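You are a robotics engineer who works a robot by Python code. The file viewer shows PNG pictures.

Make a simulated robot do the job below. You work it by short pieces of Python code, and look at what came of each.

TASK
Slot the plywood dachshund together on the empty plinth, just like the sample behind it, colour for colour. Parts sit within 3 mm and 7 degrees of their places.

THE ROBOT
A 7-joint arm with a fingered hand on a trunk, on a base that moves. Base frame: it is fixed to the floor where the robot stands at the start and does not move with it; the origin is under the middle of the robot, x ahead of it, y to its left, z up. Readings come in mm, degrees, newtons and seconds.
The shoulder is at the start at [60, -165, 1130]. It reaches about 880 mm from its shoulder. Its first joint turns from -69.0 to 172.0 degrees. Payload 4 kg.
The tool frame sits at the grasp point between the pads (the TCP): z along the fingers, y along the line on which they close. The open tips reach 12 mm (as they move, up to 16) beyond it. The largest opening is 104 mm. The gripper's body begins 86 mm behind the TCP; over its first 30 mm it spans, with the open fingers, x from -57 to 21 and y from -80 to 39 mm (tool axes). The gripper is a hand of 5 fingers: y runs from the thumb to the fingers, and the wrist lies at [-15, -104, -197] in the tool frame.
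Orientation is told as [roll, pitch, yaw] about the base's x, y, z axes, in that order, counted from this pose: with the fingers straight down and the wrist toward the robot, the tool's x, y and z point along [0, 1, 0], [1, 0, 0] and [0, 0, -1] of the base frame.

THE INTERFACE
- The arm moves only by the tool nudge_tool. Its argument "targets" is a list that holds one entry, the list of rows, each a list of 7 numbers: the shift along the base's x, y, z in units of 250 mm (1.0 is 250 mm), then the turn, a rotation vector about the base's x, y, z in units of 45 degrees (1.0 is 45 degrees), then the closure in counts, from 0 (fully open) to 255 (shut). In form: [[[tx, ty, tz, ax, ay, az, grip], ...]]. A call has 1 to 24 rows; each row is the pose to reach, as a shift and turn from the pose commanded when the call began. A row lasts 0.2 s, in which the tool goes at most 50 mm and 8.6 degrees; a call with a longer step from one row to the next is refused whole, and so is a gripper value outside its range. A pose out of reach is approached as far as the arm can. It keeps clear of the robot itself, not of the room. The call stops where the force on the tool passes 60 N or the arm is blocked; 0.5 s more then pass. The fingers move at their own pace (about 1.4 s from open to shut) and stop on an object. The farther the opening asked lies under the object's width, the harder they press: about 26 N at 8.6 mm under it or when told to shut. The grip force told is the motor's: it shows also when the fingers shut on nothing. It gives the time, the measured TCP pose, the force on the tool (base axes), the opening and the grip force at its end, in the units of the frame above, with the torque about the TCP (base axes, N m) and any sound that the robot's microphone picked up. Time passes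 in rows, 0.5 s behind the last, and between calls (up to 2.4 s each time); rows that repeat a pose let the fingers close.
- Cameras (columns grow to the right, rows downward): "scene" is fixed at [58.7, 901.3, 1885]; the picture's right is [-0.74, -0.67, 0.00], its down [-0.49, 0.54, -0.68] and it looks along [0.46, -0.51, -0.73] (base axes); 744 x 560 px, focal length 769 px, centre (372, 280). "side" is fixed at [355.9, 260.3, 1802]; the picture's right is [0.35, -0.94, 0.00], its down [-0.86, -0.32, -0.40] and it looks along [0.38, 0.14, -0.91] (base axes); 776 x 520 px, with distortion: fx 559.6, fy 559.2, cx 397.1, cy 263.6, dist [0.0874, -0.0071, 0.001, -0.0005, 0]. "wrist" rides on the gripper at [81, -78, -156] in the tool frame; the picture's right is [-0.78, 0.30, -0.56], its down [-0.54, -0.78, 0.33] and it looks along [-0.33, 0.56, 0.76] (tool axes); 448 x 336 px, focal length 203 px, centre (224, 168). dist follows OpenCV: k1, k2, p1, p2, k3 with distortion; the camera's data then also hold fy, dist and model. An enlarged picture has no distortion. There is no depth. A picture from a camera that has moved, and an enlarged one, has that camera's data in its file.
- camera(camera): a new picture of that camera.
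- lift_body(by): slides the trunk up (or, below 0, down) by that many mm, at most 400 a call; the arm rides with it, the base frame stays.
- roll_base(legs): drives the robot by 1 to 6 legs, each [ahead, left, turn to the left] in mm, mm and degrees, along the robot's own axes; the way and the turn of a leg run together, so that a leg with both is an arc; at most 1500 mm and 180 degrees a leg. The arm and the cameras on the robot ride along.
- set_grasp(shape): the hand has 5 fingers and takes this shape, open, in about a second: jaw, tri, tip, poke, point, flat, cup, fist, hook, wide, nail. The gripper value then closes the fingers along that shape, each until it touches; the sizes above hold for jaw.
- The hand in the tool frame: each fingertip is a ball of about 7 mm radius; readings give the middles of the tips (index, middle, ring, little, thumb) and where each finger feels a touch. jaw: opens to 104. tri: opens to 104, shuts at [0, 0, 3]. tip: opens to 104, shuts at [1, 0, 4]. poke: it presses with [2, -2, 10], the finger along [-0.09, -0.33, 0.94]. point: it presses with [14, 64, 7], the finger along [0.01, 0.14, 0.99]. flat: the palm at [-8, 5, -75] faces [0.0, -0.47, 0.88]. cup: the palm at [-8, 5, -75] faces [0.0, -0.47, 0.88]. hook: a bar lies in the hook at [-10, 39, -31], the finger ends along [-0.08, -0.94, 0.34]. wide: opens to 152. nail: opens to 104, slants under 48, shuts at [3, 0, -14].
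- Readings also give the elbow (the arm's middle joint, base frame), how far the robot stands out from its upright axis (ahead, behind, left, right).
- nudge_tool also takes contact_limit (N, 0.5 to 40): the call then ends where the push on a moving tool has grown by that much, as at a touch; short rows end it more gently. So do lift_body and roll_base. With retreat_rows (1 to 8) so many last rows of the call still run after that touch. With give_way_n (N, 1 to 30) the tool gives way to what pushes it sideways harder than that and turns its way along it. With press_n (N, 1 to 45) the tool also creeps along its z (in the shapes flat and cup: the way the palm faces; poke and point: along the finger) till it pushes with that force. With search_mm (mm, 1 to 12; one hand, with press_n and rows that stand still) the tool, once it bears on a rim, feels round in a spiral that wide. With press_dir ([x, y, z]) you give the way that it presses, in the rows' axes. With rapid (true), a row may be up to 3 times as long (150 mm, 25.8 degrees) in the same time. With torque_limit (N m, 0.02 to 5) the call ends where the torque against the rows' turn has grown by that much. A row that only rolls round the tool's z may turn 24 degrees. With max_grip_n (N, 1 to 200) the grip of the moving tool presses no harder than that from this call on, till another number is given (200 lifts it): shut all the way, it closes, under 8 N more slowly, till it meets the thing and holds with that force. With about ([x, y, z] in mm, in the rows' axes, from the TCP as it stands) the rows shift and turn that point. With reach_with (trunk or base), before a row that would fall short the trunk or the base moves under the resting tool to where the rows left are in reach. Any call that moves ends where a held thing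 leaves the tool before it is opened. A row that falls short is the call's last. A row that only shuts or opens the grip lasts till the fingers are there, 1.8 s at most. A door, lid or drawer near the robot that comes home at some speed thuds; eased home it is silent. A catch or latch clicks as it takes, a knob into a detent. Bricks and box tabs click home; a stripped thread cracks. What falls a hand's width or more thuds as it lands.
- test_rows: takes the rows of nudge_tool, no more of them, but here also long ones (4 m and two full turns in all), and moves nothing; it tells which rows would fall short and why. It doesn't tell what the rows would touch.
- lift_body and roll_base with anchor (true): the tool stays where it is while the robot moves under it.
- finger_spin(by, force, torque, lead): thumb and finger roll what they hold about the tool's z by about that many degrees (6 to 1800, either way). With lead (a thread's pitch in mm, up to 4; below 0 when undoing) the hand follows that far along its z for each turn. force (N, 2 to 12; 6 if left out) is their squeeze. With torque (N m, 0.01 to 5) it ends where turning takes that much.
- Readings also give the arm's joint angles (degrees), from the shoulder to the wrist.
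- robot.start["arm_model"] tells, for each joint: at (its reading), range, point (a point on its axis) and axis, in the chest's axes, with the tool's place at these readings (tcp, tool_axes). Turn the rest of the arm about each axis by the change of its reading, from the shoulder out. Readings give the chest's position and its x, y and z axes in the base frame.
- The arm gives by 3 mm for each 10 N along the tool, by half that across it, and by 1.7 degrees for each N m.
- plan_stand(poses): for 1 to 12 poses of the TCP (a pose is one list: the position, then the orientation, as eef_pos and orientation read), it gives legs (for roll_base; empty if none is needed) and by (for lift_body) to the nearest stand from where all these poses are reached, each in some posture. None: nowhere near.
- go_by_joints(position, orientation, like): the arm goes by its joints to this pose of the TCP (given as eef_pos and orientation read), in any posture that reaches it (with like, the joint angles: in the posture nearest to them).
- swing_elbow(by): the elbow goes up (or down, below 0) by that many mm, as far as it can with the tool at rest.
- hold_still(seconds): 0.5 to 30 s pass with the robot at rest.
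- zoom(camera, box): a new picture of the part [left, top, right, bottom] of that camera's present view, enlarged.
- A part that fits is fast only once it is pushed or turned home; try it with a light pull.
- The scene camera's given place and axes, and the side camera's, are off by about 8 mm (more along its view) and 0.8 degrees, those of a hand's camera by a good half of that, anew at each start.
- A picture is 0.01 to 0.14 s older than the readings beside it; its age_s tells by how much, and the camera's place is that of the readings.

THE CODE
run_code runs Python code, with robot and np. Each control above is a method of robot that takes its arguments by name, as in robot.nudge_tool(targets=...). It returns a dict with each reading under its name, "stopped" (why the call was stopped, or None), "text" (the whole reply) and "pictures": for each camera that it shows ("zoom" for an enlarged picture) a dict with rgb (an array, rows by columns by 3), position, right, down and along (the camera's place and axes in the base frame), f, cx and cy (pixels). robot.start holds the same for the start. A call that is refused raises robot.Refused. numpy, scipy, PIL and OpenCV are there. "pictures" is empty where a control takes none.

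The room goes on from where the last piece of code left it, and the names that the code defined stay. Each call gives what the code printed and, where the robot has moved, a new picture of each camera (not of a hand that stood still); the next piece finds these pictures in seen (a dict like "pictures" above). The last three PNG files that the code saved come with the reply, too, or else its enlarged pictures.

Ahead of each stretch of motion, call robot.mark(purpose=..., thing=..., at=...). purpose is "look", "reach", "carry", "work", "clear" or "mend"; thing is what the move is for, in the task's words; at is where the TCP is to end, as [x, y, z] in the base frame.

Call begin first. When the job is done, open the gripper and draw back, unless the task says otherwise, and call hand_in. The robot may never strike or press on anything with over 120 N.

Request:
begin()

```text
The code runs in /workdir/runs/start0.
clock: 0.0
eef_pos: [389.7, 158.2, 1065.7]
orientation: [0.1, 0.1, 0.0]
force: [1.2, 0.5, -0.9]
ft_torque: [0.0, -0.01, -0.03]
width: 103.5
grasp_force: 0.0
shape: jaw
fingertips: [[5.8, 57.6, 3.8], [-11.0, 59.1, 3.9], [-28.1, 59.0, 0.3], [-42.7, 57.4, -19.3], [0.1, -59.3, 2.2]]
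joint angles: [105.5, 2.1, -77.6, 112.0, 73.5, -108.0, 104.9]
elbow: [387.3, -159.4, 1225.2]
trunk travel left (down, up): [-625.0, 285.0]
robot x, y, heading: [-1.0, 0.6, 0.1]
stands out: [466.0, 240.0, 240.0, 240.0]
chest position: [3.6, -0.9, 1130.5]
chest axes: [[1.0, 0.0, -0.0024], [0.0, 1.0, 0.0005], [0.0024, -0.0005, 1.0]]
at 0 s; pictures: scene, wrist, side
```

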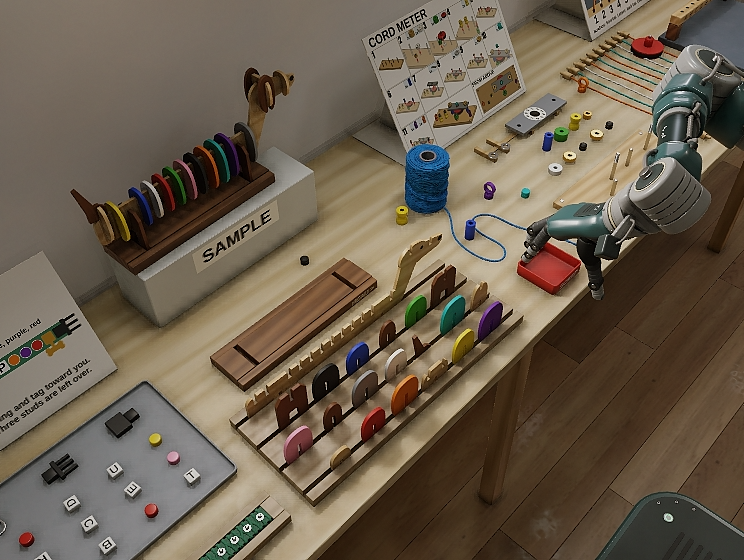

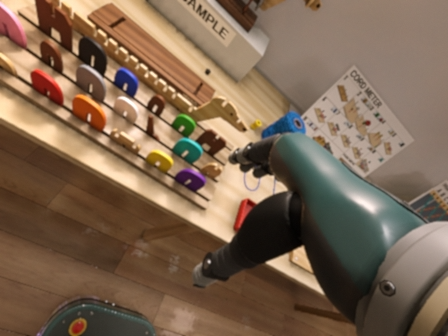

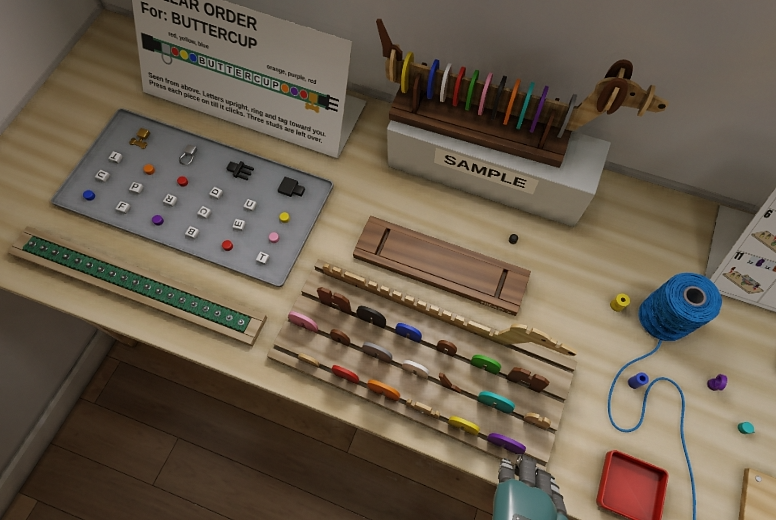

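```python
import numpy as np, cv2, json
from PIL import Image
print({k:v for k,v in robot.start.items() if k not in('pictures','text')})
for k,p in robot.start['pictures'].items():
    print(k,{a:b for a,b in p.items() if a!='rgb'})
Z={}
def zoom(cam,box,name,save=True):
    r=robot.zoom(camera=cam,box=box)
    p=r['pictures']['zoom']
    Z[name]=p
    if save: Image.fromarray(p['rgb']).save(name+'.png')
    print(name,p['rgb'].shape,{a:b for a,b in p.items() if a!='rgb'})
    return p
zoom('scene',[60,50,320,290],'s_sample')
zoom('side',[360,0,680,200],'d_sample')
zoom('scene',[200,220,540,520],'s_rack')
```

```text
{'stopped': None, 'clock': 0.0, 'eef_pos': [389.7, 158.2, 1065.7], 'orientation': [0.1, 0.1, 0.0], 'force': [1.2, 0.5, -0.9], 'ft_torque': [0.0, -0.01, -0.03], 'width': 103.5, 'grasp_force': 0.0, 'shape': 'jaw', 'fingertips': [[5.8, 57.6, 3.8], [-11.0, 59.1, 3.9], [-28.1, 59.0, 0.3], [-42.7, 57.4, -19.3], [0.1, -59.3, 2.2]], 'joint angles': [105.5, 2.1, -77.6, 112.0, 73.5, -108.0, 104.9], 'elbow': [387.3, -159.4, 1225.2], 'trunk travel left (down, up)': [-625.0, 285.0], 'robot x, y, heading': [-1.0, 0.6, 0.1], 'stands out': [466.0, 240.0, 240.0, 240.0], 'chest position': [3.6, -0.9, 1130.5], 'chest axes': [[1.0, 0.0, -0.0024], [0.0, 1.0, 0.0005], [0.0024, -0.0005, 1.0]], 'arm_model': {'at': [105.52, 2.11, -77.63, 112.02, 73.45, -108.03, 104.91], 'range': [[-66.0, 170.0], [-23.0, 147.0], [-147.0, 147.0], [2.0, 144.0], [-164.0, 164.0], [-115.0, 115.0], [-172.0, 172.0]], 'point': [[57.2, -94.4, 0.1], [57.2, -164.4, 0.1], [155.4, -168.1, 27.7], [383.9, -157.3, 96.2], [362.5, -56.6, 112.9], [279.3, 143.3, 134.3], [312.5, 143.4, 90.5]], 'axis': [[0.0, -1.0, 0.0005], [0.2699, -0.0005, -0.9629], [0.9622, -0.0366, 0.2697], [-0.2712, -0.2136, 0.9385], [-0.3823, 0.9188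, 0.0986], [0.7695, 0.2574, 0.5845], [0.6048, 0.0003, -0.7964]], 'slides': [False, False, False, False, False, False, False], 'tcp': [384.4, 158.4, -62.5], 'tool_axes': [[-0.0003, 1.0, 0.0002], [1.0, 0.0003, 0.0037], [0.0037, 0.0002, -1.0]]}}
scene {'position': array([  58.7,  901.3, 1885. ]), 'right': array([-0.7447, -0.6674,  0.    ]), 'down': array([-0.4877,  0.5443, -0.6826]), 'along': array([ 0.4555, -0.5083, -0.7308]), 'f': 769.3, 'cx': 372.0, 'cy': 280.0, 'age_s': 0.121}
wrist {'position': array([ 312.1,  239.1, 1221.7]), 'right': array([ 0.2976, -0.7769,  0.5548]), 'down': array([-0.7762, -0.5353, -0.3333]), 'along': array([ 0.5559, -0.3314, -0.7623]), 'f': 203.4, 'cx': 224.0, 'cy': 168.0, 'age_s': 0.128}
side {'position': array([ 355.9,  260.3, 1802. ]), 'right': array([ 0.35  , -0.9367,  0.    ]), 'down': array([-0.8569, -0.3202, -0.404 ]), 'along': array([ 0.3785,  0.1414, -0.9147]), 'f': 559.6, 'cx': 397.1, 'cy': 263.6, 'fy': 559.2, 'dist': array([ 0.0874, -0.0071,  0.001 , -0.0005,  0.    ]), 'model': 'radial', 'age_s': 0.131}
s_sample (560, 744, 3) {'position': array([  58.7,  901.3, 1885. ]), 'right': array([-0.7447, -0.6674,  0.    ]), 'down': array([-0.4877,  0.5443, -0.6826]), 'along': array([ 0.4555, -0.5083, -0.7308]), 'f': 1795.0, 'cx': 796.7, 'cy': 536.7, 'age_s': 0.121}
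d_sample (519, 776, 3) {'position': array([ 355.9,  260.3, 1802. ]), 'right': array([ 0.35  , -0.9367,  0.    ]), 'down': array([-0.8569, -0.3202, -0.404 ]), 'along': array([ 0.3785,  0.1414, -0.9147]), 'f': 1382.5, 'cx': 91.4, 'cy': 642.6, 'age_s': 0.131}
s_rack (560, 744, 3) {'position': array([  58.7,  901.3, 1885. ]), 'right': array([-0.7447, -0.6674,  0.    ]), 'down': array([-0.4877,  0.5443, -0.6826]), 'along': array([ 0.4555, -0.5083, -0.7308]), 'f': 1436.0, 'cx': 375.7, 'cy': 112.0, 'age_s': 0.121}
at 0 s; pictures: s_sample.png, d_sample.png, s_rack.png
```

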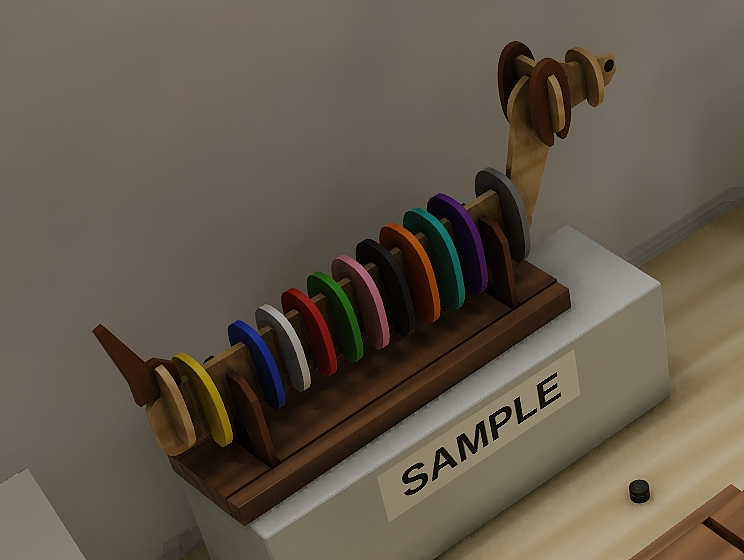

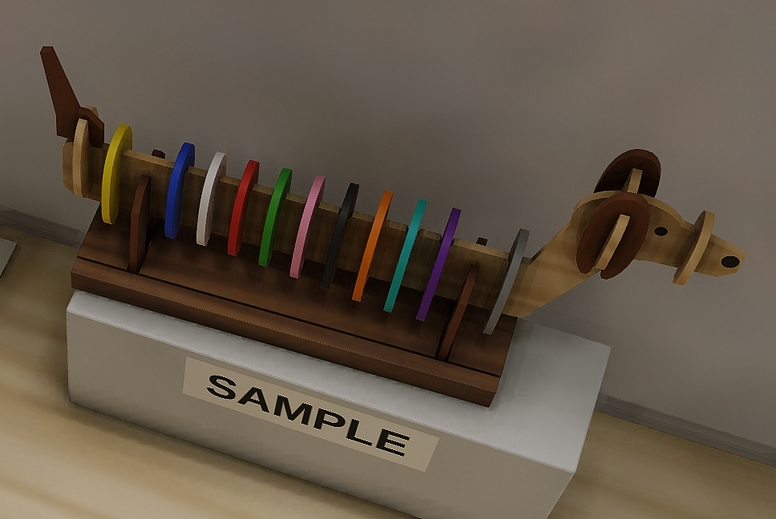

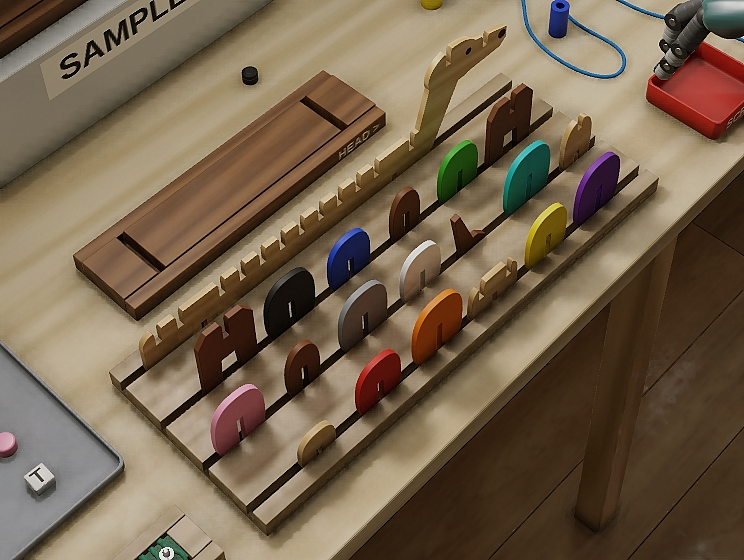

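```python
zoom('scene',[220,50,344,143],'s_head')
zoom('side',[570,40,699,127],'d_head')
zoom('scene',[60,175,184,268],'s_tail')
```

```text
s_head (560, 744, 3) {'position': array([  58.7,  901.3, 1885. ]), 'right': array([-0.7447, -0.6674,  0.    ]), 'down': array([-0.4877,  0.5443, -0.6826]), 'along': array([ 0.4555, -0.5083, -0.7308]), 'f': 4615.8, 'cx': 912.0, 'cy': 1381.0, 'age_s': 0.121}
d_head (519, 776, 3) {'position': array([ 355.9,  260.3, 1802. ]), 'right': array([ 0.35  , -0.9367,  0.    ]), 'down': array([-0.8569, -0.3202, -0.404 ]), 'along': array([ 0.3785,  0.1414, -0.9147]), 'f': 3371.1, 'cx': -1008.5, 'cy': 1322.3, 'age_s': 0.131}
s_tail (560, 744, 3) {'position': array([  58.7,  901.3, 1885. ]), 'right': array([-0.7447, -0.6674,  0.    ]), 'down': array([-0.4877,  0.5443, -0.6826]), 'along': array([ 0.4555, -0.5083, -0.7308]), 'f': 4615.8, 'cx': 1872.0, 'cy': 631.0, 'age_s': 0.121}
at 0 s; pictures: s_head.png, d_head.png, s_tail.png
```

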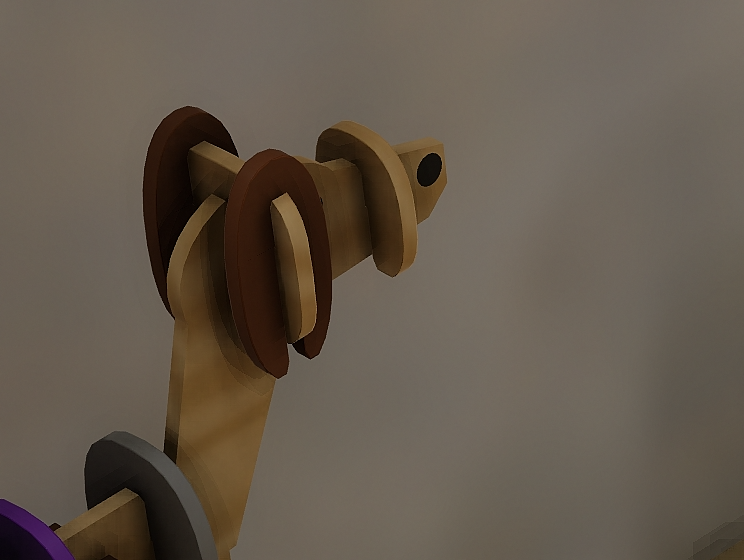

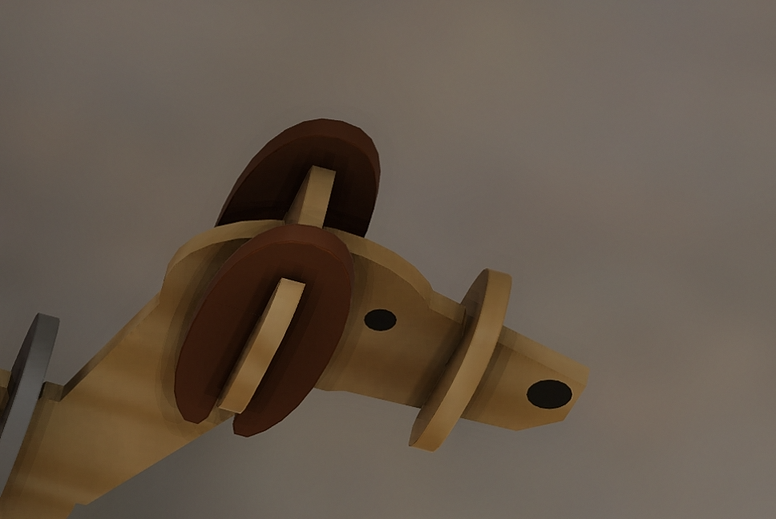

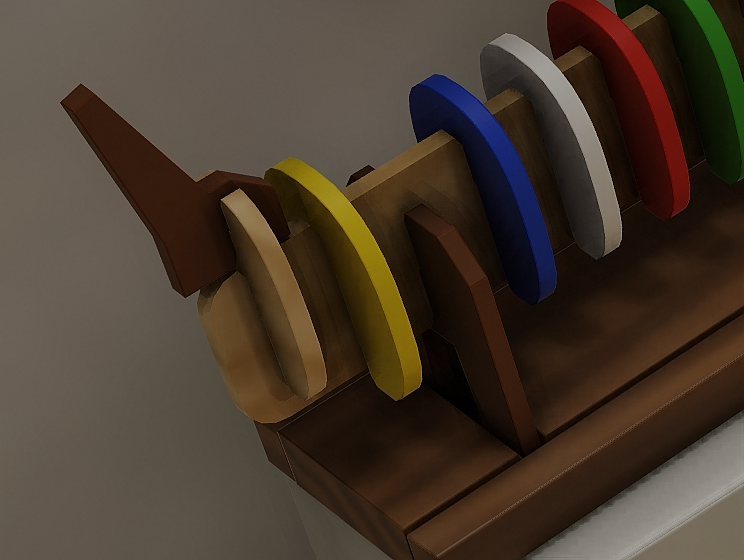

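```python
zoom('side',[350,15,479,102],'d_tail')
zoom('side',[260,240,450,400],'d_rackL')
zoom('side',[400,310,600,470],'d_rackR')
```

```text
d_tail (519, 776, 3) {'position': array([ 355.9,  260.3, 1802. ]), 'right': array([ 0.35  , -0.9367,  0.    ]), 'down': array([-0.8569, -0.3202, -0.404 ]), 'along': array([ 0.3785,  0.1414, -0.9147]), 'f': 3393.1, 'cx': 283.2, 'cy': 1488.9, 'age_s': 0.131}
d_rackL (519, 776, 3) {'position': array([ 355.9,  260.3, 1802. ]), 'right': array([ 0.35  , -0.9367,  0.    ]), 'down': array([-0.8569, -0.3202, -0.404 ]), 'along': array([ 0.3785,  0.1414, -0.9147]), 'f': 1825.8, 'cx': 524.1, 'cy': 76.9, 'age_s': 0.131}
d_rackR (519, 776, 3) {'position': array([ 355.9,  260.3, 1802. ]), 'right': array([ 0.35  , -0.9367,  0.    ]), 'down': array([-0.8569, -0.3202, -0.404 ]), 'along': array([ 0.3785,  0.1414, -0.9147]), 'f': 1837.9, 'cx': 53.7, 'cy': -150.6, 'age_s': 0.131}
at 0 s; pictures: d_tail.png, d_rackL.png, d_rackR.png
```

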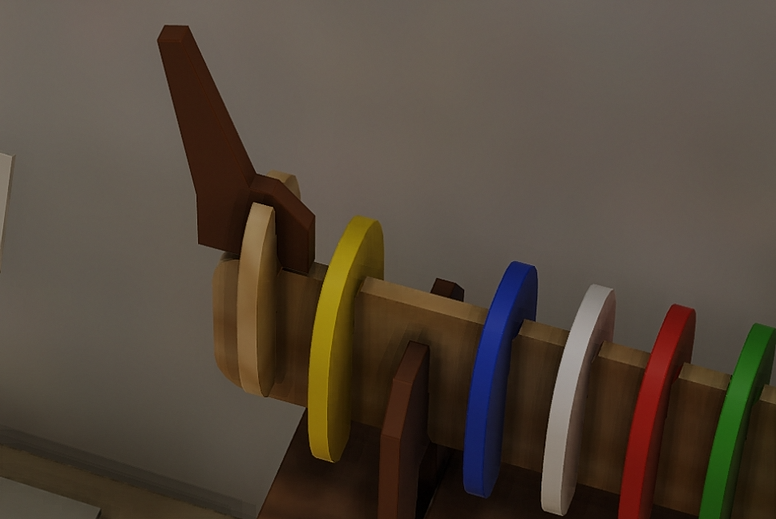

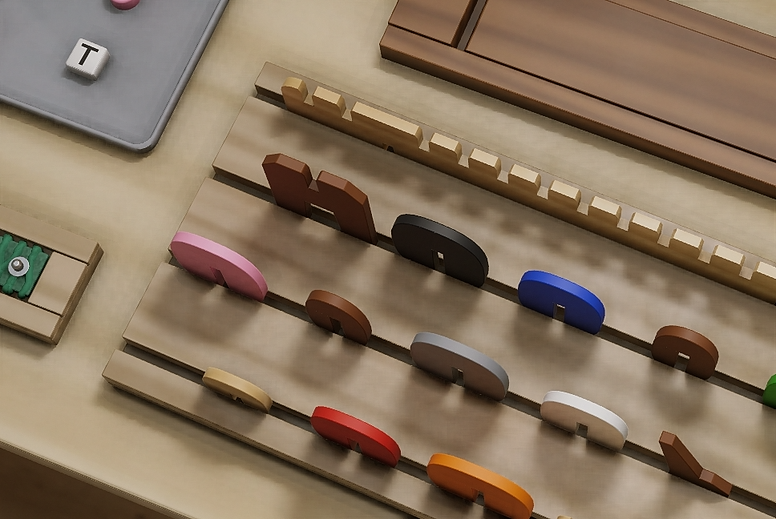

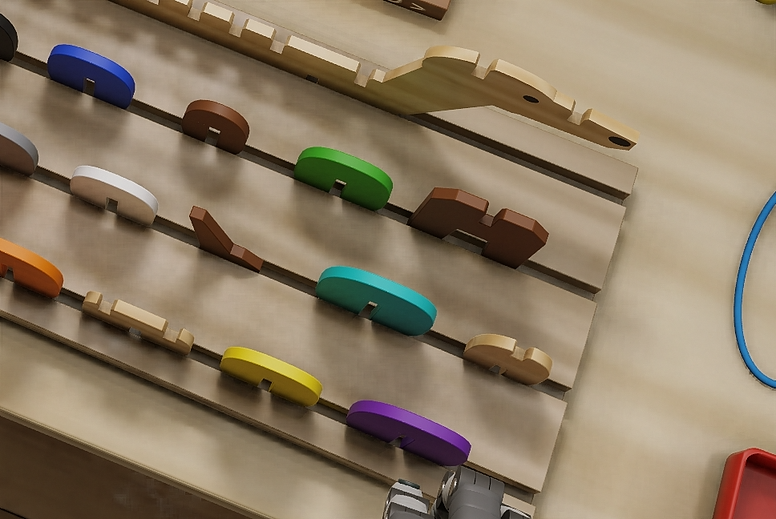

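```python
zoom('scene',[390,225,530,330],'s_rack1')
zoom('scene',[370,290,510,395],'s_rack2')
zoom('scene',[235,360,395,480],'s_rack3')
```

```text
s_rack1 (560, 744, 3) {'position': array([  58.7,  901.3, 1885. ]), 'right': array([-0.7447, -0.6674,  0.    ]), 'down': array([-0.4877,  0.5443, -0.6826]), 'along': array([ 0.4555, -0.5083, -0.7308]), 'f': 4088.2, 'cx': -95.7, 'cy': 293.3, 'age_s': 0.121}
s_rack2 (560, 744, 3) {'position': array([  58.7,  901.3, 1885. ]), 'right': array([-0.7447, -0.6674,  0.    ]), 'down': array([-0.4877,  0.5443, -0.6826]), 'along': array([ 0.4555, -0.5083, -0.7308]), 'f': 4088.2, 'cx': 10.6, 'cy': -52.1, 'age_s': 0.121}
s_rack3 (560, 744, 3) {'position': array([  58.7,  901.3, 1885. ]), 'right': array([-0.7447, -0.6674,  0.    ]), 'down': array([-0.4877,  0.5443, -0.6826]), 'along': array([ 0.4555, -0.5083, -0.7308]), 'f': 3577.2, 'cx': 637.0, 'cy': -371.0, 'age_s': 0.121}
at 0 s; pictures: s_rack1.png, s_rack2.png, s_rack3.png
```

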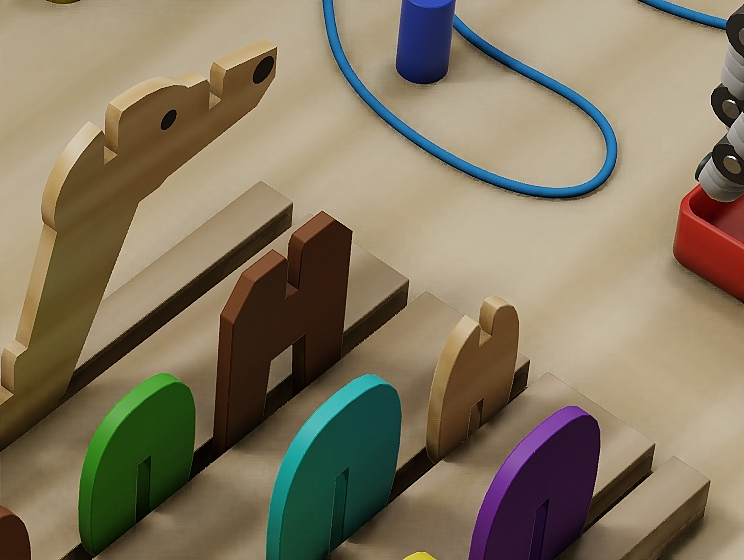

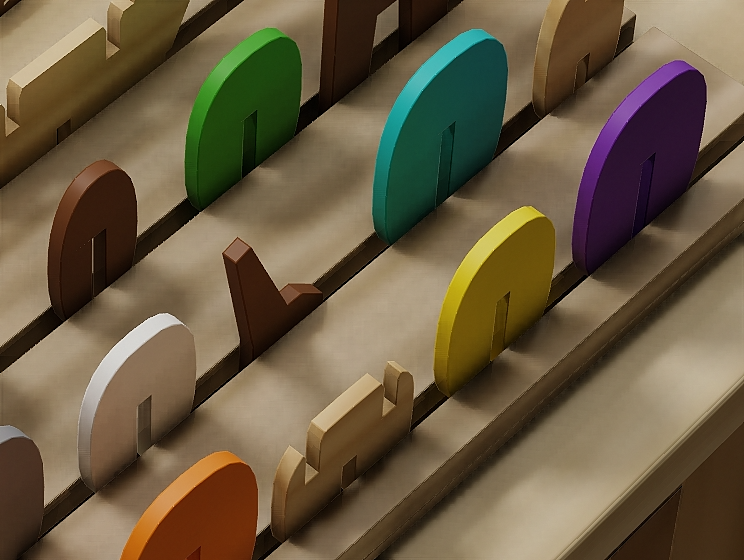

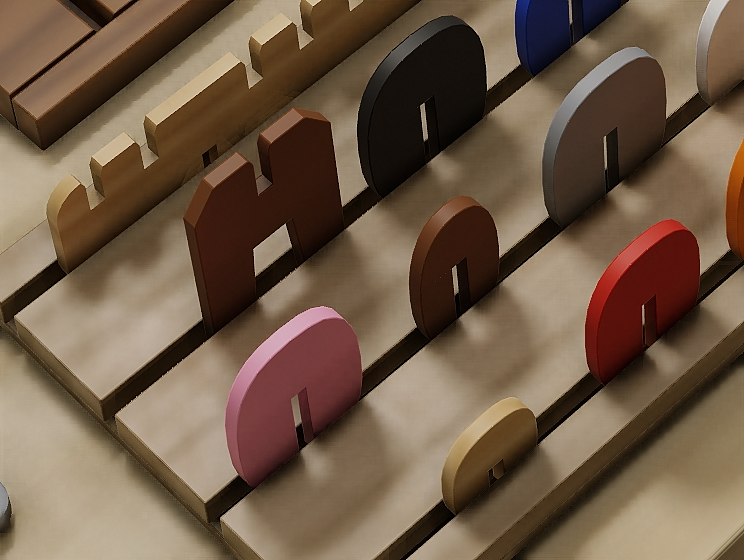

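```python
import time, os
F={'scene':4615.8,'side':3360.0}
# virtual pinhole canvases: pixel (continuous) = F*x/z + C
C={'scene':np.array([372*6.,280*6.]),'side':np.array([397.1*6,263.6*6])}
SZ={'scene':(744*6,560*6),'side':(776*6,520*6)}
def to_canvas(cam,p,canvas=None,mask=None):
    s=F[cam]/p['f']
    # cv pixel index = cont-0.5
    M=np.array([[s,0,C[cam][0]-s*p['cx']+0.5*s-0.5],[0,s,C[cam][1]-s*p['cy']+0.5*s-0.5]])
    im=cv2.warpAffine(p['rgb'],M,SZ[cam],flags=cv2.INTER_CUBIC)
    m=np.zeros(p['rgb'].shape[:2],np.uint8); m[4:-4,4:-4]=255
    m=cv2.warpAffine(m,M,SZ[cam],flags=cv2.INTER_NEAREST)>0
    if canvas is None: canvas=np.zeros((SZ[cam][1],SZ[cam][0],3),np.uint8)
    canvas[m]=im[m]
    return canvas
def mosaic(cam,box):
    w,h=(124,93) if cam=='scene' else (129,86)
    W,H=(744,560) if cam=='scene' else (776,520)
    nx=max(1,int(np.ceil((box[2]-box[0]-w)/(w-8)))+1); ny=max(1,int(np.ceil((box[3]-box[1]-h)/(h-8)))+1)
    xs=np.linspace(box[0],max(box[0],box[2]-w),nx).round(); ys=np.linspace(box[1],max(box[1],box[3]-h),ny).round()
    cv=None
    for y in ys:
        for x in xs:
            x=min(x,W-w); y=min(y,H-h)
            r=robot.zoom(camera=cam,box=[int(x),int(y),int(x+w),int(y+h)])
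            cv=to_canvas(cam,r['pictures']['zoom'],cv)
    return cv
t=time.time()
M0={'scene':mosaic('scene',[60,50,700,520])}
print(time.time()-t)
M0['side']=mosaic('side',[250,10,690,520])
print(time.time()-t)
for k in M0: np.save('M0_'+k+'.npy',M0[k])
def crop(im,box,name,scale=1,grid=50,gamma=0.75):
    x0,y0,x1,y1=[int(v) for v in box]
    c=im[max(y0,0):y1,max(x0,0):x1]
    c=(255*(c/255.)**gamma).astype(np.uint8)
    c=cv2.resize(c,None,fx=scale,fy=scale,interpolation=cv2.INTER_CUBIC if scale>=1 else cv2.INTER_AREA)
    c=np.ascontiguousarray(c)
    if grid:
        for x in range((x0//grid+1)*grid,x1,grid):
            X=int((x-x0)*scale); cv2.line(c,(X,0),(X,8),(255,255,0),1); cv2.putText(c,str(x),(X-14,20),0,0.33,(255,255,0),1)
        for y in range((y0//grid+1)*grid,y1,grid):
            Y=int((y-y0)*scale); cv2.line(c,(0,Y),(8,Y),(255,255,0),1); cv2.putText(c,str(y),(10,Y+4),0,0.33,(255,255,0),1)
    if name: Image.fromarray(c).save(name+'.png')
    return c
crop(M0['scene'],[1200,1300,3200,3100],'a',0.6,100)
crop(M0['side'],[1500,1200,3600,2850],'b',0.6,100)
```

```text
51.69201898574829
100.84517669677734
at 0 s; pictures: a.png, b.png
```

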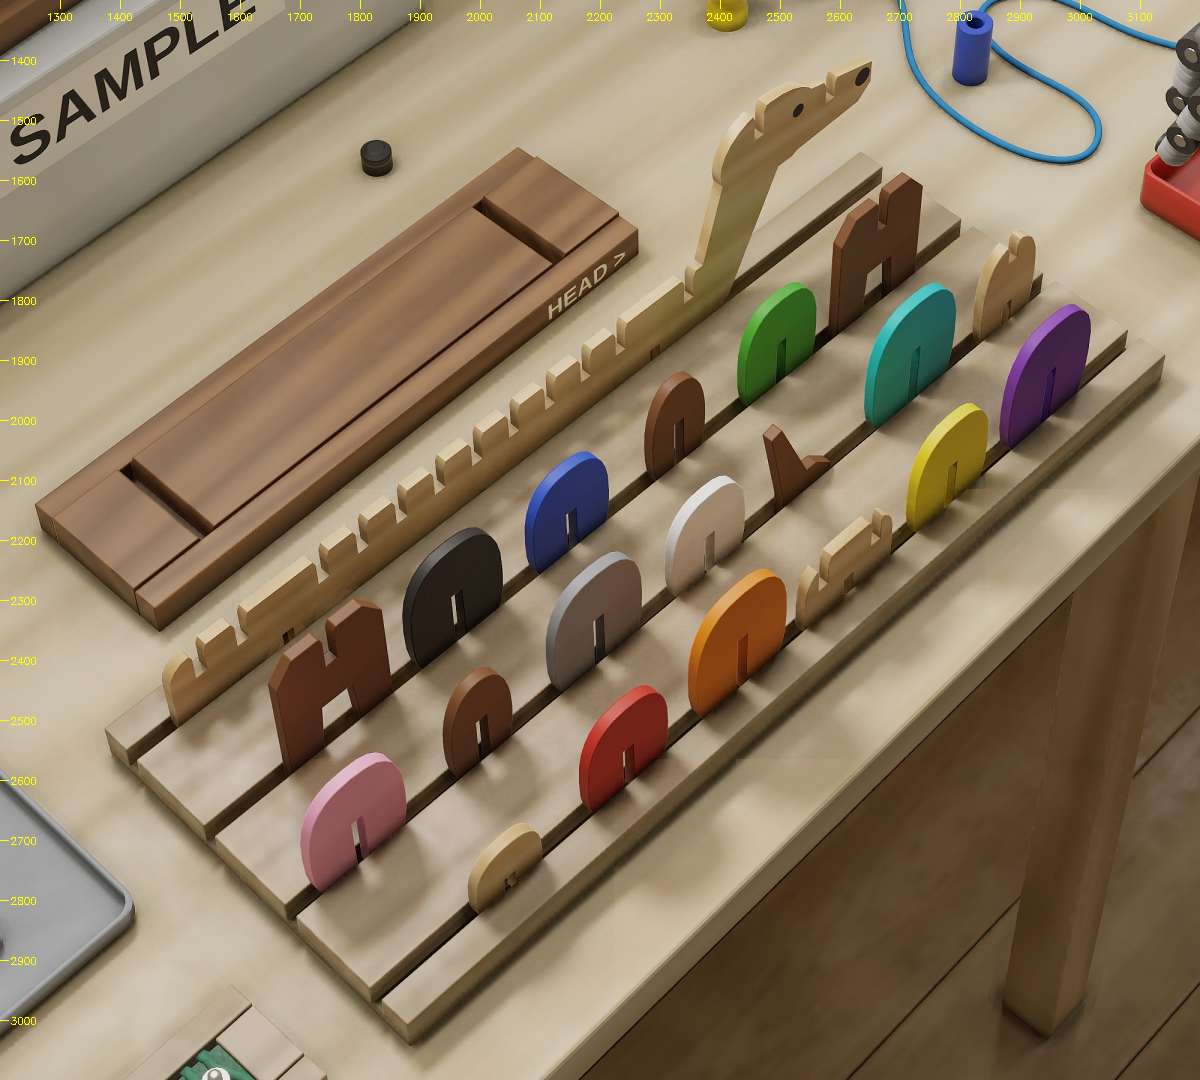

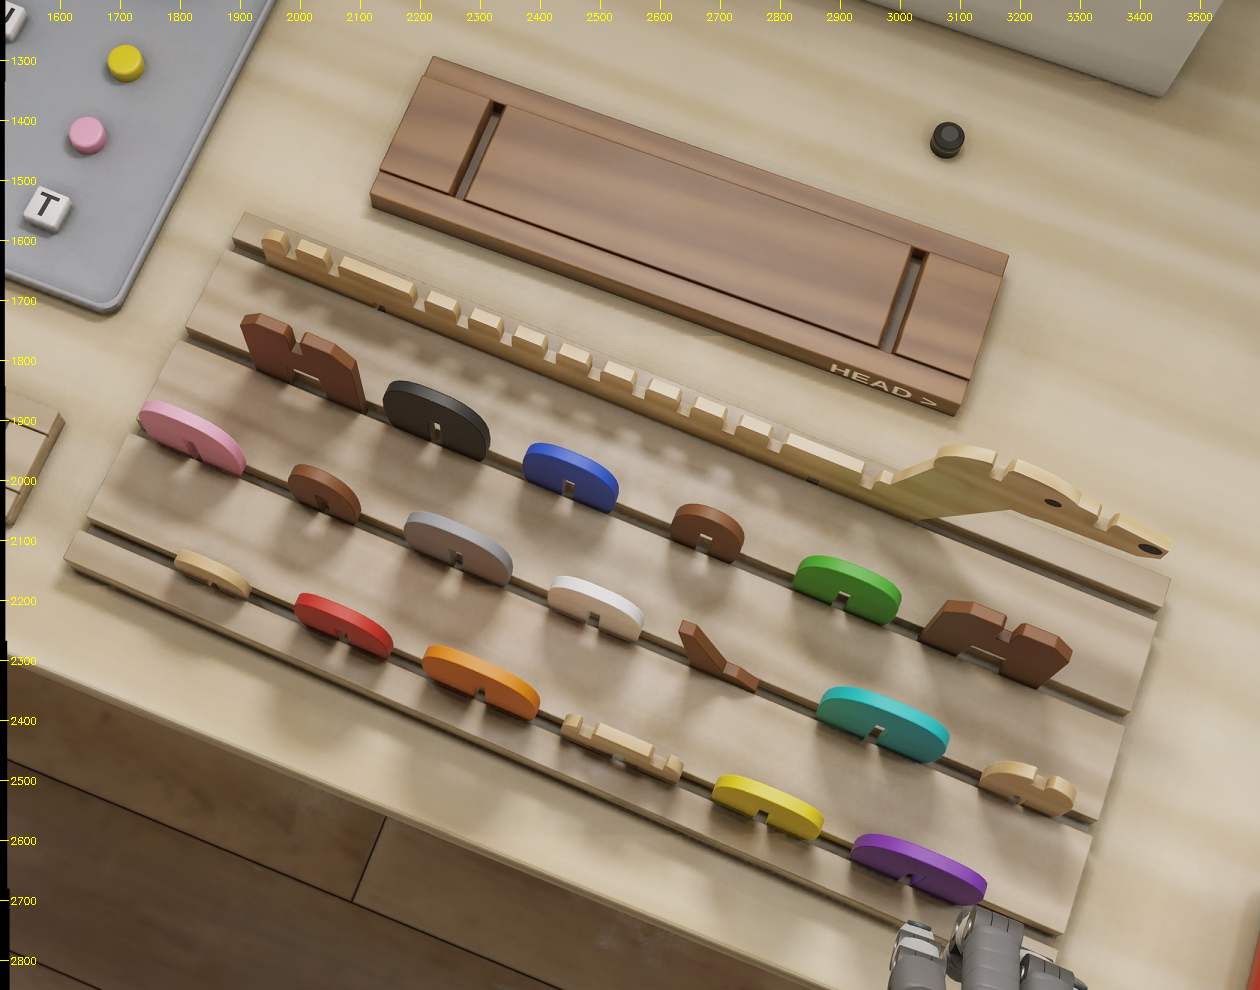

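```python
def montage(im,pts,name,half=30,scale=4,cols=5,gamma=0.7,marks=None):
    tiles=[]
    for i,(x,y) in enumerate(pts):
        x0=int(round(x))-half;y0=int(round(y))-half
        c=im[y0:y0+2*half,x0:x0+2*half]
        c=(255*(c/255.)**gamma).astype(np.uint8)
        c=np.ascontiguousarray(cv2.resize(c,None,fx=scale,fy=scale,interpolation=cv2.INTER_CUBIC))
        X=int(round((x-x0)*scale));Y=int(round((y-y0)*scale))
        for a,b in (((X-14,Y),(X-5,Y)),((X+5,Y),(X+14,Y)),((X,Y-14),(X,Y-5)),((X,Y+5),(X,Y+14))): cv2.line(c,a,b,(0,255,0),1)
        cv2.putText(c,'%d:%.0f,%.0f'%(i,x,y),(3,12),0,0.4,(255,255,0),1)
        c[-1,:]=255;c[:,-1]=255
        tiles.append(c)
    while len(tiles)%cols: tiles.append(np.zeros_like(tiles[0]))
    out=np.vstack([np.hstack(tiles[i:i+cols]) for i in range(0,len(tiles),cols)])
    Image.fromarray(out).save(name+'.png')
crop(M0['scene'],[360,300,2000,2000],'a',0.7,100)
crop(M0['side'],[2150,100,4100,1400],'b',0.62,100)
```

```text
at 0 s; pictures: a.png, b.png
```

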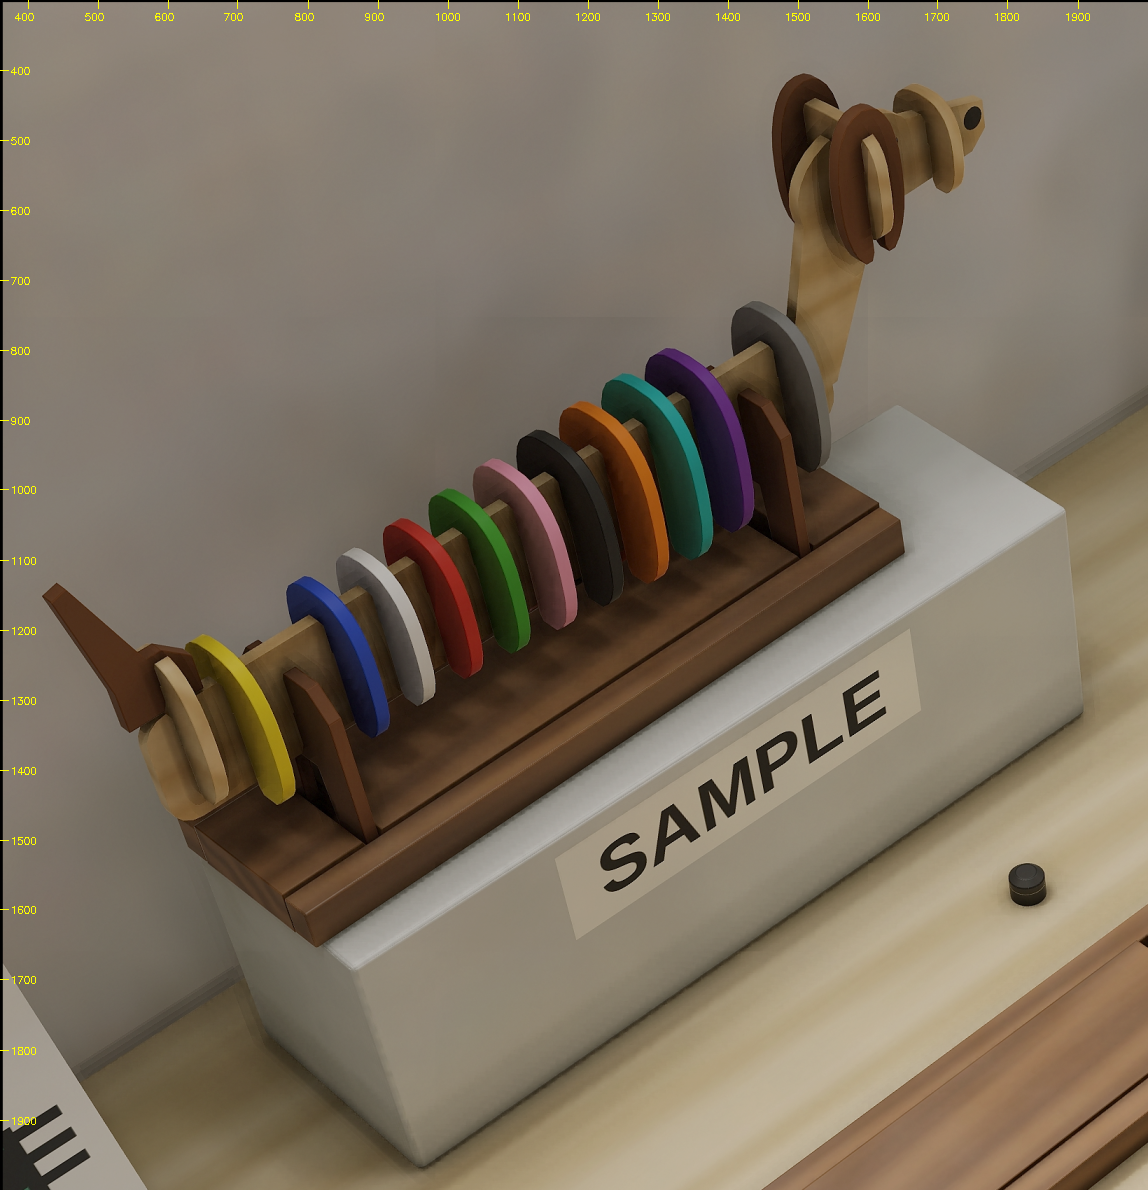

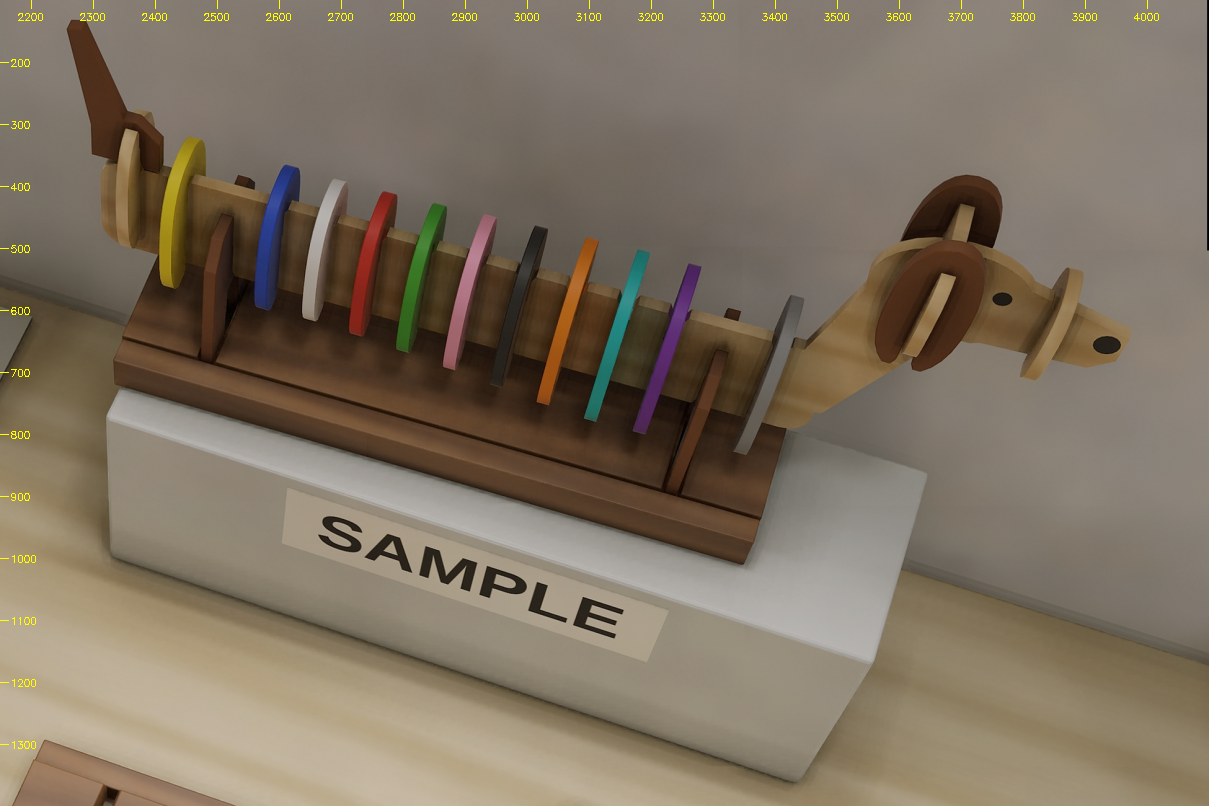

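```python
P={
'plBL':((1258.3,2143.3),(2221.7,1295)),
'plBR':((2065,1546.7),(3180,1626.7)),
'plFR':((2263,1683),(3100,1872)),
'plFL':((1463,2310),(2117,1520)),
'plFLb':((1467,2352),(2120,1545)),
'plFRb':((2263,1722),(3093,1893)),
'eye':((2530,1483),(3255,2037)),
'nose':((2637,1428),(3417,2115)),
'snose':((1748.6,468.6),(3935.5,656.5)),
'lTL':((1152.9,1525.7),(2612.9,887)),
'lTR':((1658.6,1197),(3227.4,1083.9)),
'lBR':((1675.7,1314.3),(3195,1166)),
'lBL':((1182.9,1642.9),(2604.8,975.8)),
'rBL':((1376.7,2518.3),(1906.7,1553)),
'rBR':((2635,1553),(3450,2163)),
'rFL':((1881.7,3006.7),(1606.7,2128)),
'r2':((2800,1665),(3383,2385)),
'r3':((1543,2670),(1810,1743)),
'r4':((3078,1850),(3272,2755)),
'r5':((1818,2945),(1645,2058)),
}
montage(M0['scene'],[v[0] for v in P.values()],'a',half=24,scale=5)
montage(M0['side'],[v[1] for v in P.values()],'b',half=24,scale=5)
```

```text
at 0 s; pictures: a.png, b.png
```

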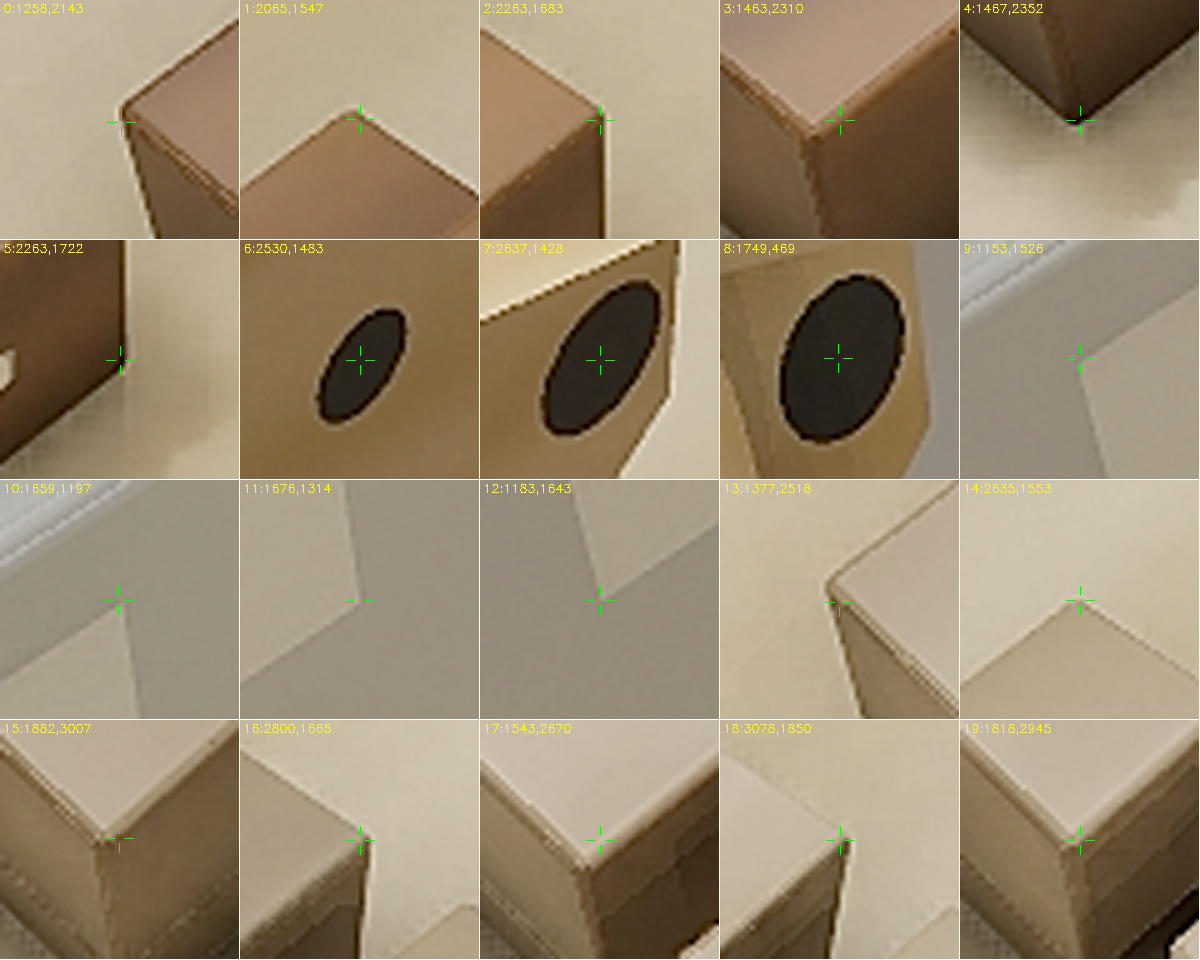

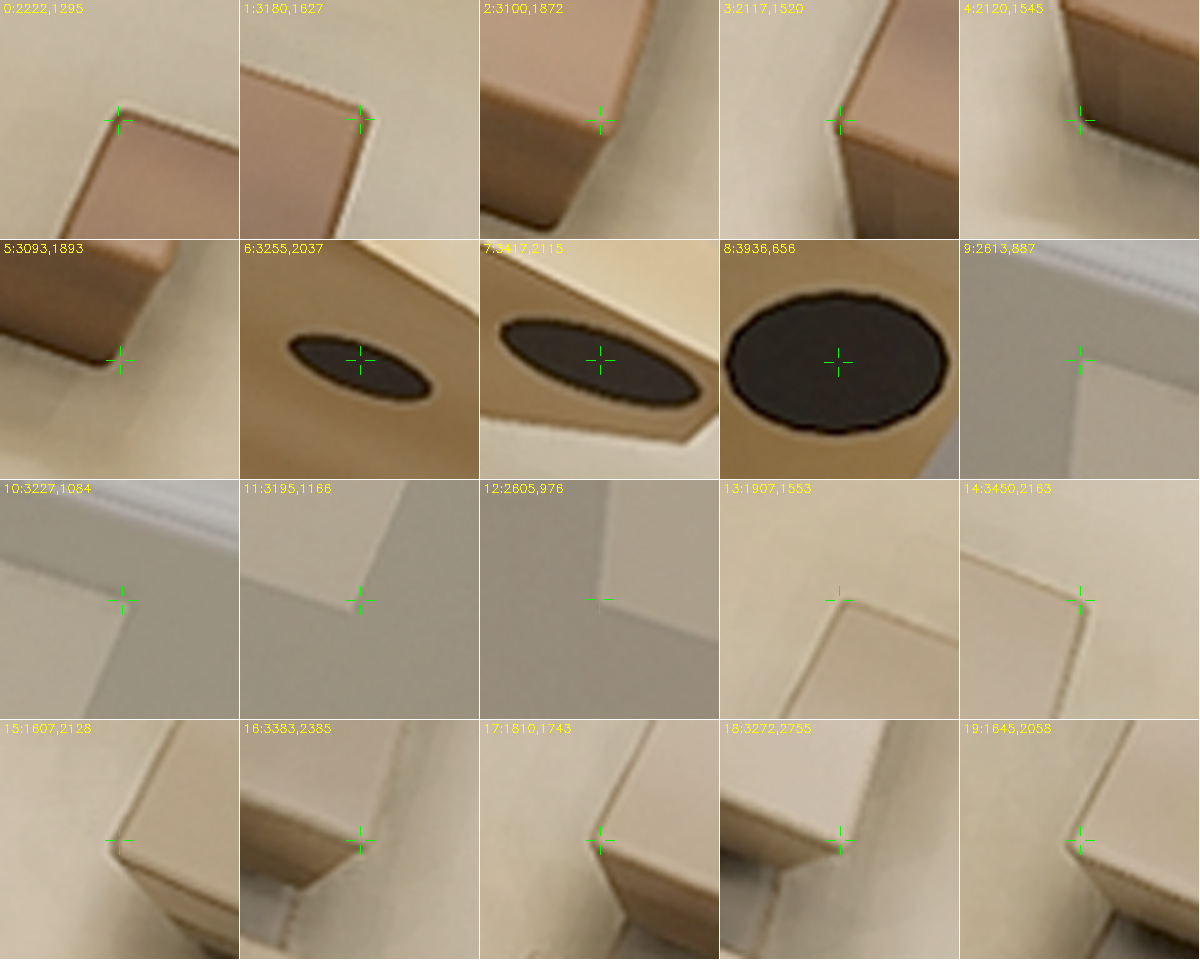

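```python
os_=[(0,-2.3),(-1,-2),(.8,-.6),(-5.5,3),(-.8,1),(1,.8),(.4,1.2),(.3,-.4),(.8,.1),(0,1),(.6,.8),(0,.3),(.3,0),(-2.5,-3),(-.3,-.5),(-3.5,1),(2.2,-.4),(-2.6,5.5),(2.2,0),(-1.5,1.2)]
od_=[(0,-2.3),(2.5,-1.3),(2,3.2),(-1,1.5),(.3,1),(-2.5,1.5),(.2,1.5),(0,.7),(-.2,0),(.3,0),(1.5,0),(-1,2.2),(-.3,.6),(1,-.6),(1.8,1),(-1.6,2.5),(.6,2),(-1.5,1),(1,2),(-2.6,1.3)]
P2={k:(np.array(v[0])+a,np.array(v[1])+b) for (k,v),a,b in zip(P.items(),os_,od_)}
F['wrist']=203.4*6; C['wrist']=np.array([224*6.,168*6.]); SZ['wrist']=(448*6,336*6)
def mosaic(cam,box):
    w,h={'scene':(124,93),'side':(129,86),'wrist':(76,57)}[cam]
    W,H=SZ[cam][0]//6,SZ[cam][1]//6
    ov=3
    nx=max(1,int(np.ceil((box[2]-box[0]-w)/(w-ov)))+1); ny=max(1,int(np.ceil((box[3]-box[1]-h)/(h-ov)))+1)
    xs=np.linspace(box[0],max(box[0],box[2]-w),nx).round(); ys=np.linspace(box[1],max(box[1],box[3]-h),ny).round()
    cv=None
    global lastp
    for y in ys:
        for x in xs:
            x=max(0,min(x,W-w)); y=max(0,min(y,H-h))
            r=robot.zoom(camera=cam,box=[int(x),int(y),int(x+w),int(y+h)])
            lastp=r['pictures']['zoom']
            cv=to_canvas(cam,lastp,cv)
    return cv
t=time.time()
M0['wrist']=mosaic('wrist',[0,0,295,300]); print(time.time()-t,{a:b for a,b in lastp.items() if a!='rgb'})
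W0=lastp
crop(M0['wrist'],[0,0,1770,1800],'a',0.68,100,gamma=0.9)
from scipy.spatial.transform import Rotation as Ro
from scipy.optimize import least_squares
def orth(R):
    u,s,v=np.linalg.svd(R); return u@v
NOM={k:(np.array(p['position'],float),orth(np.array([p['right'],p['down'],p['along']]).T)) for k,p in robot.start['pictures'].items()}
CAM={k:NOM[k] for k in ('scene','side')}
def proj(cam,X,pose=None):
    t,R=pose if pose is not None else CAM[cam]
    x=(np.asarray(X,float)-t)@R
    return F[cam]*x[...,:2]/x[...,2:3]+C[cam]
def ray(cam,uv,pose=None):
    t,R=pose if pose is not None else CAM[cam]
    d=R@np.r_[(np.asarray(uv,float)-C[cam])/F[cam],1]; return t,d/np.linalg.norm(d)
def tri(*rays):
    A=np.zeros((3,3));b=np.zeros(3)
    for t,d in rays:
        Q=np.eye(3)-np.outer(d,d);A+=Q;b+=Q@t
    X=np.linalg.solve(A,b)
    return X,[float(np.linalg.norm(np.cross(X-t,d))) for t,d in rays]
np.set_printoptions(precision=2,suppress=True,linewidth=160)
for k,(a,b) in P2.items():
    X,e=tri(ray('scene',a),ray('side',b)); print(k,X,np.round(e,2),proj('wrist',X,NOM['wrist']))
```

```text
16.14077401161194 {'position': array([ 312.1,  239.1, 1221.7]), 'right': array([ 0.2976, -0.7769,  0.5548]), 'down': array([-0.7762, -0.5353, -0.3333]), 'along': array([ 0.5559, -0.3314, -0.7623]), 'f': 1198.8, 'cx': 29.5, 'cy': -442.1, 'age_s': 0.128}
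plBL [819.54 489.96 832.15] [15.15 15.15] [704.12  27.81]
plBR [809.29 166.1  839.34] [17.07 17.07] [1328.64  555.79]
plFR [723.74 166.7  835.07] [17.08 17.08] [1264.32  669.49]
plFL [732.69 491.57 829.88] [14.89 14.89] [559.9  107.97]
plFLb [732.76 491.62 810.56] [15.05 15.05] [556.58 153.34]
plFRb [723.9  166.52 816.12] [17.23 17.23] [1243.97  691.92]
eye [655.07 125.69 935.48] [16.1 16.1] [1429.79  707.02]
nose [652.3   78.67 926.67] [16.6 16.6] [1506.5   799.45]
snose [ 998.58   86.55 1117.85] [13.39 13.39] [1976.95   13.87]
lTL [942.09 404.54 937.  ] [14.37 14.37] [1108.21 -141.46]
lTR [934.82 209.48 942.12] [15.37 15.37] [1458.12  205.4 ]
lBR [935.29 208.84 892.28] [15.93 15.93] [1396.65  289.53]
lBL [942.37 404.27 887.5 ] [14.96 14.96] [1064.23  -25.73]
rBL [700.9  549.89 827.37] [14.67 14.67] [327.73  14.82]
rBR [672.67  47.17 836.39] [18.01 18.01] [1437.32  901.44]
rFL [500.02 560.15 821.44] [14.12 14.12] [-328.78  266.13]
r2 [604.1   49.37 833.12] [17.99 17.99] [1387.83 1018.37]
r3 [631.49 553.07 825.49] [14.42 14.42] [145.78  85.33]
r4 [497.02  51.93 827.12] [18.25 18.25] [1295.61 1239.08]
r5 [523.24 558.84 822.33] [14.28 14.28] [-229.17  227.81]
at 0 s; pictures: a.png
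```

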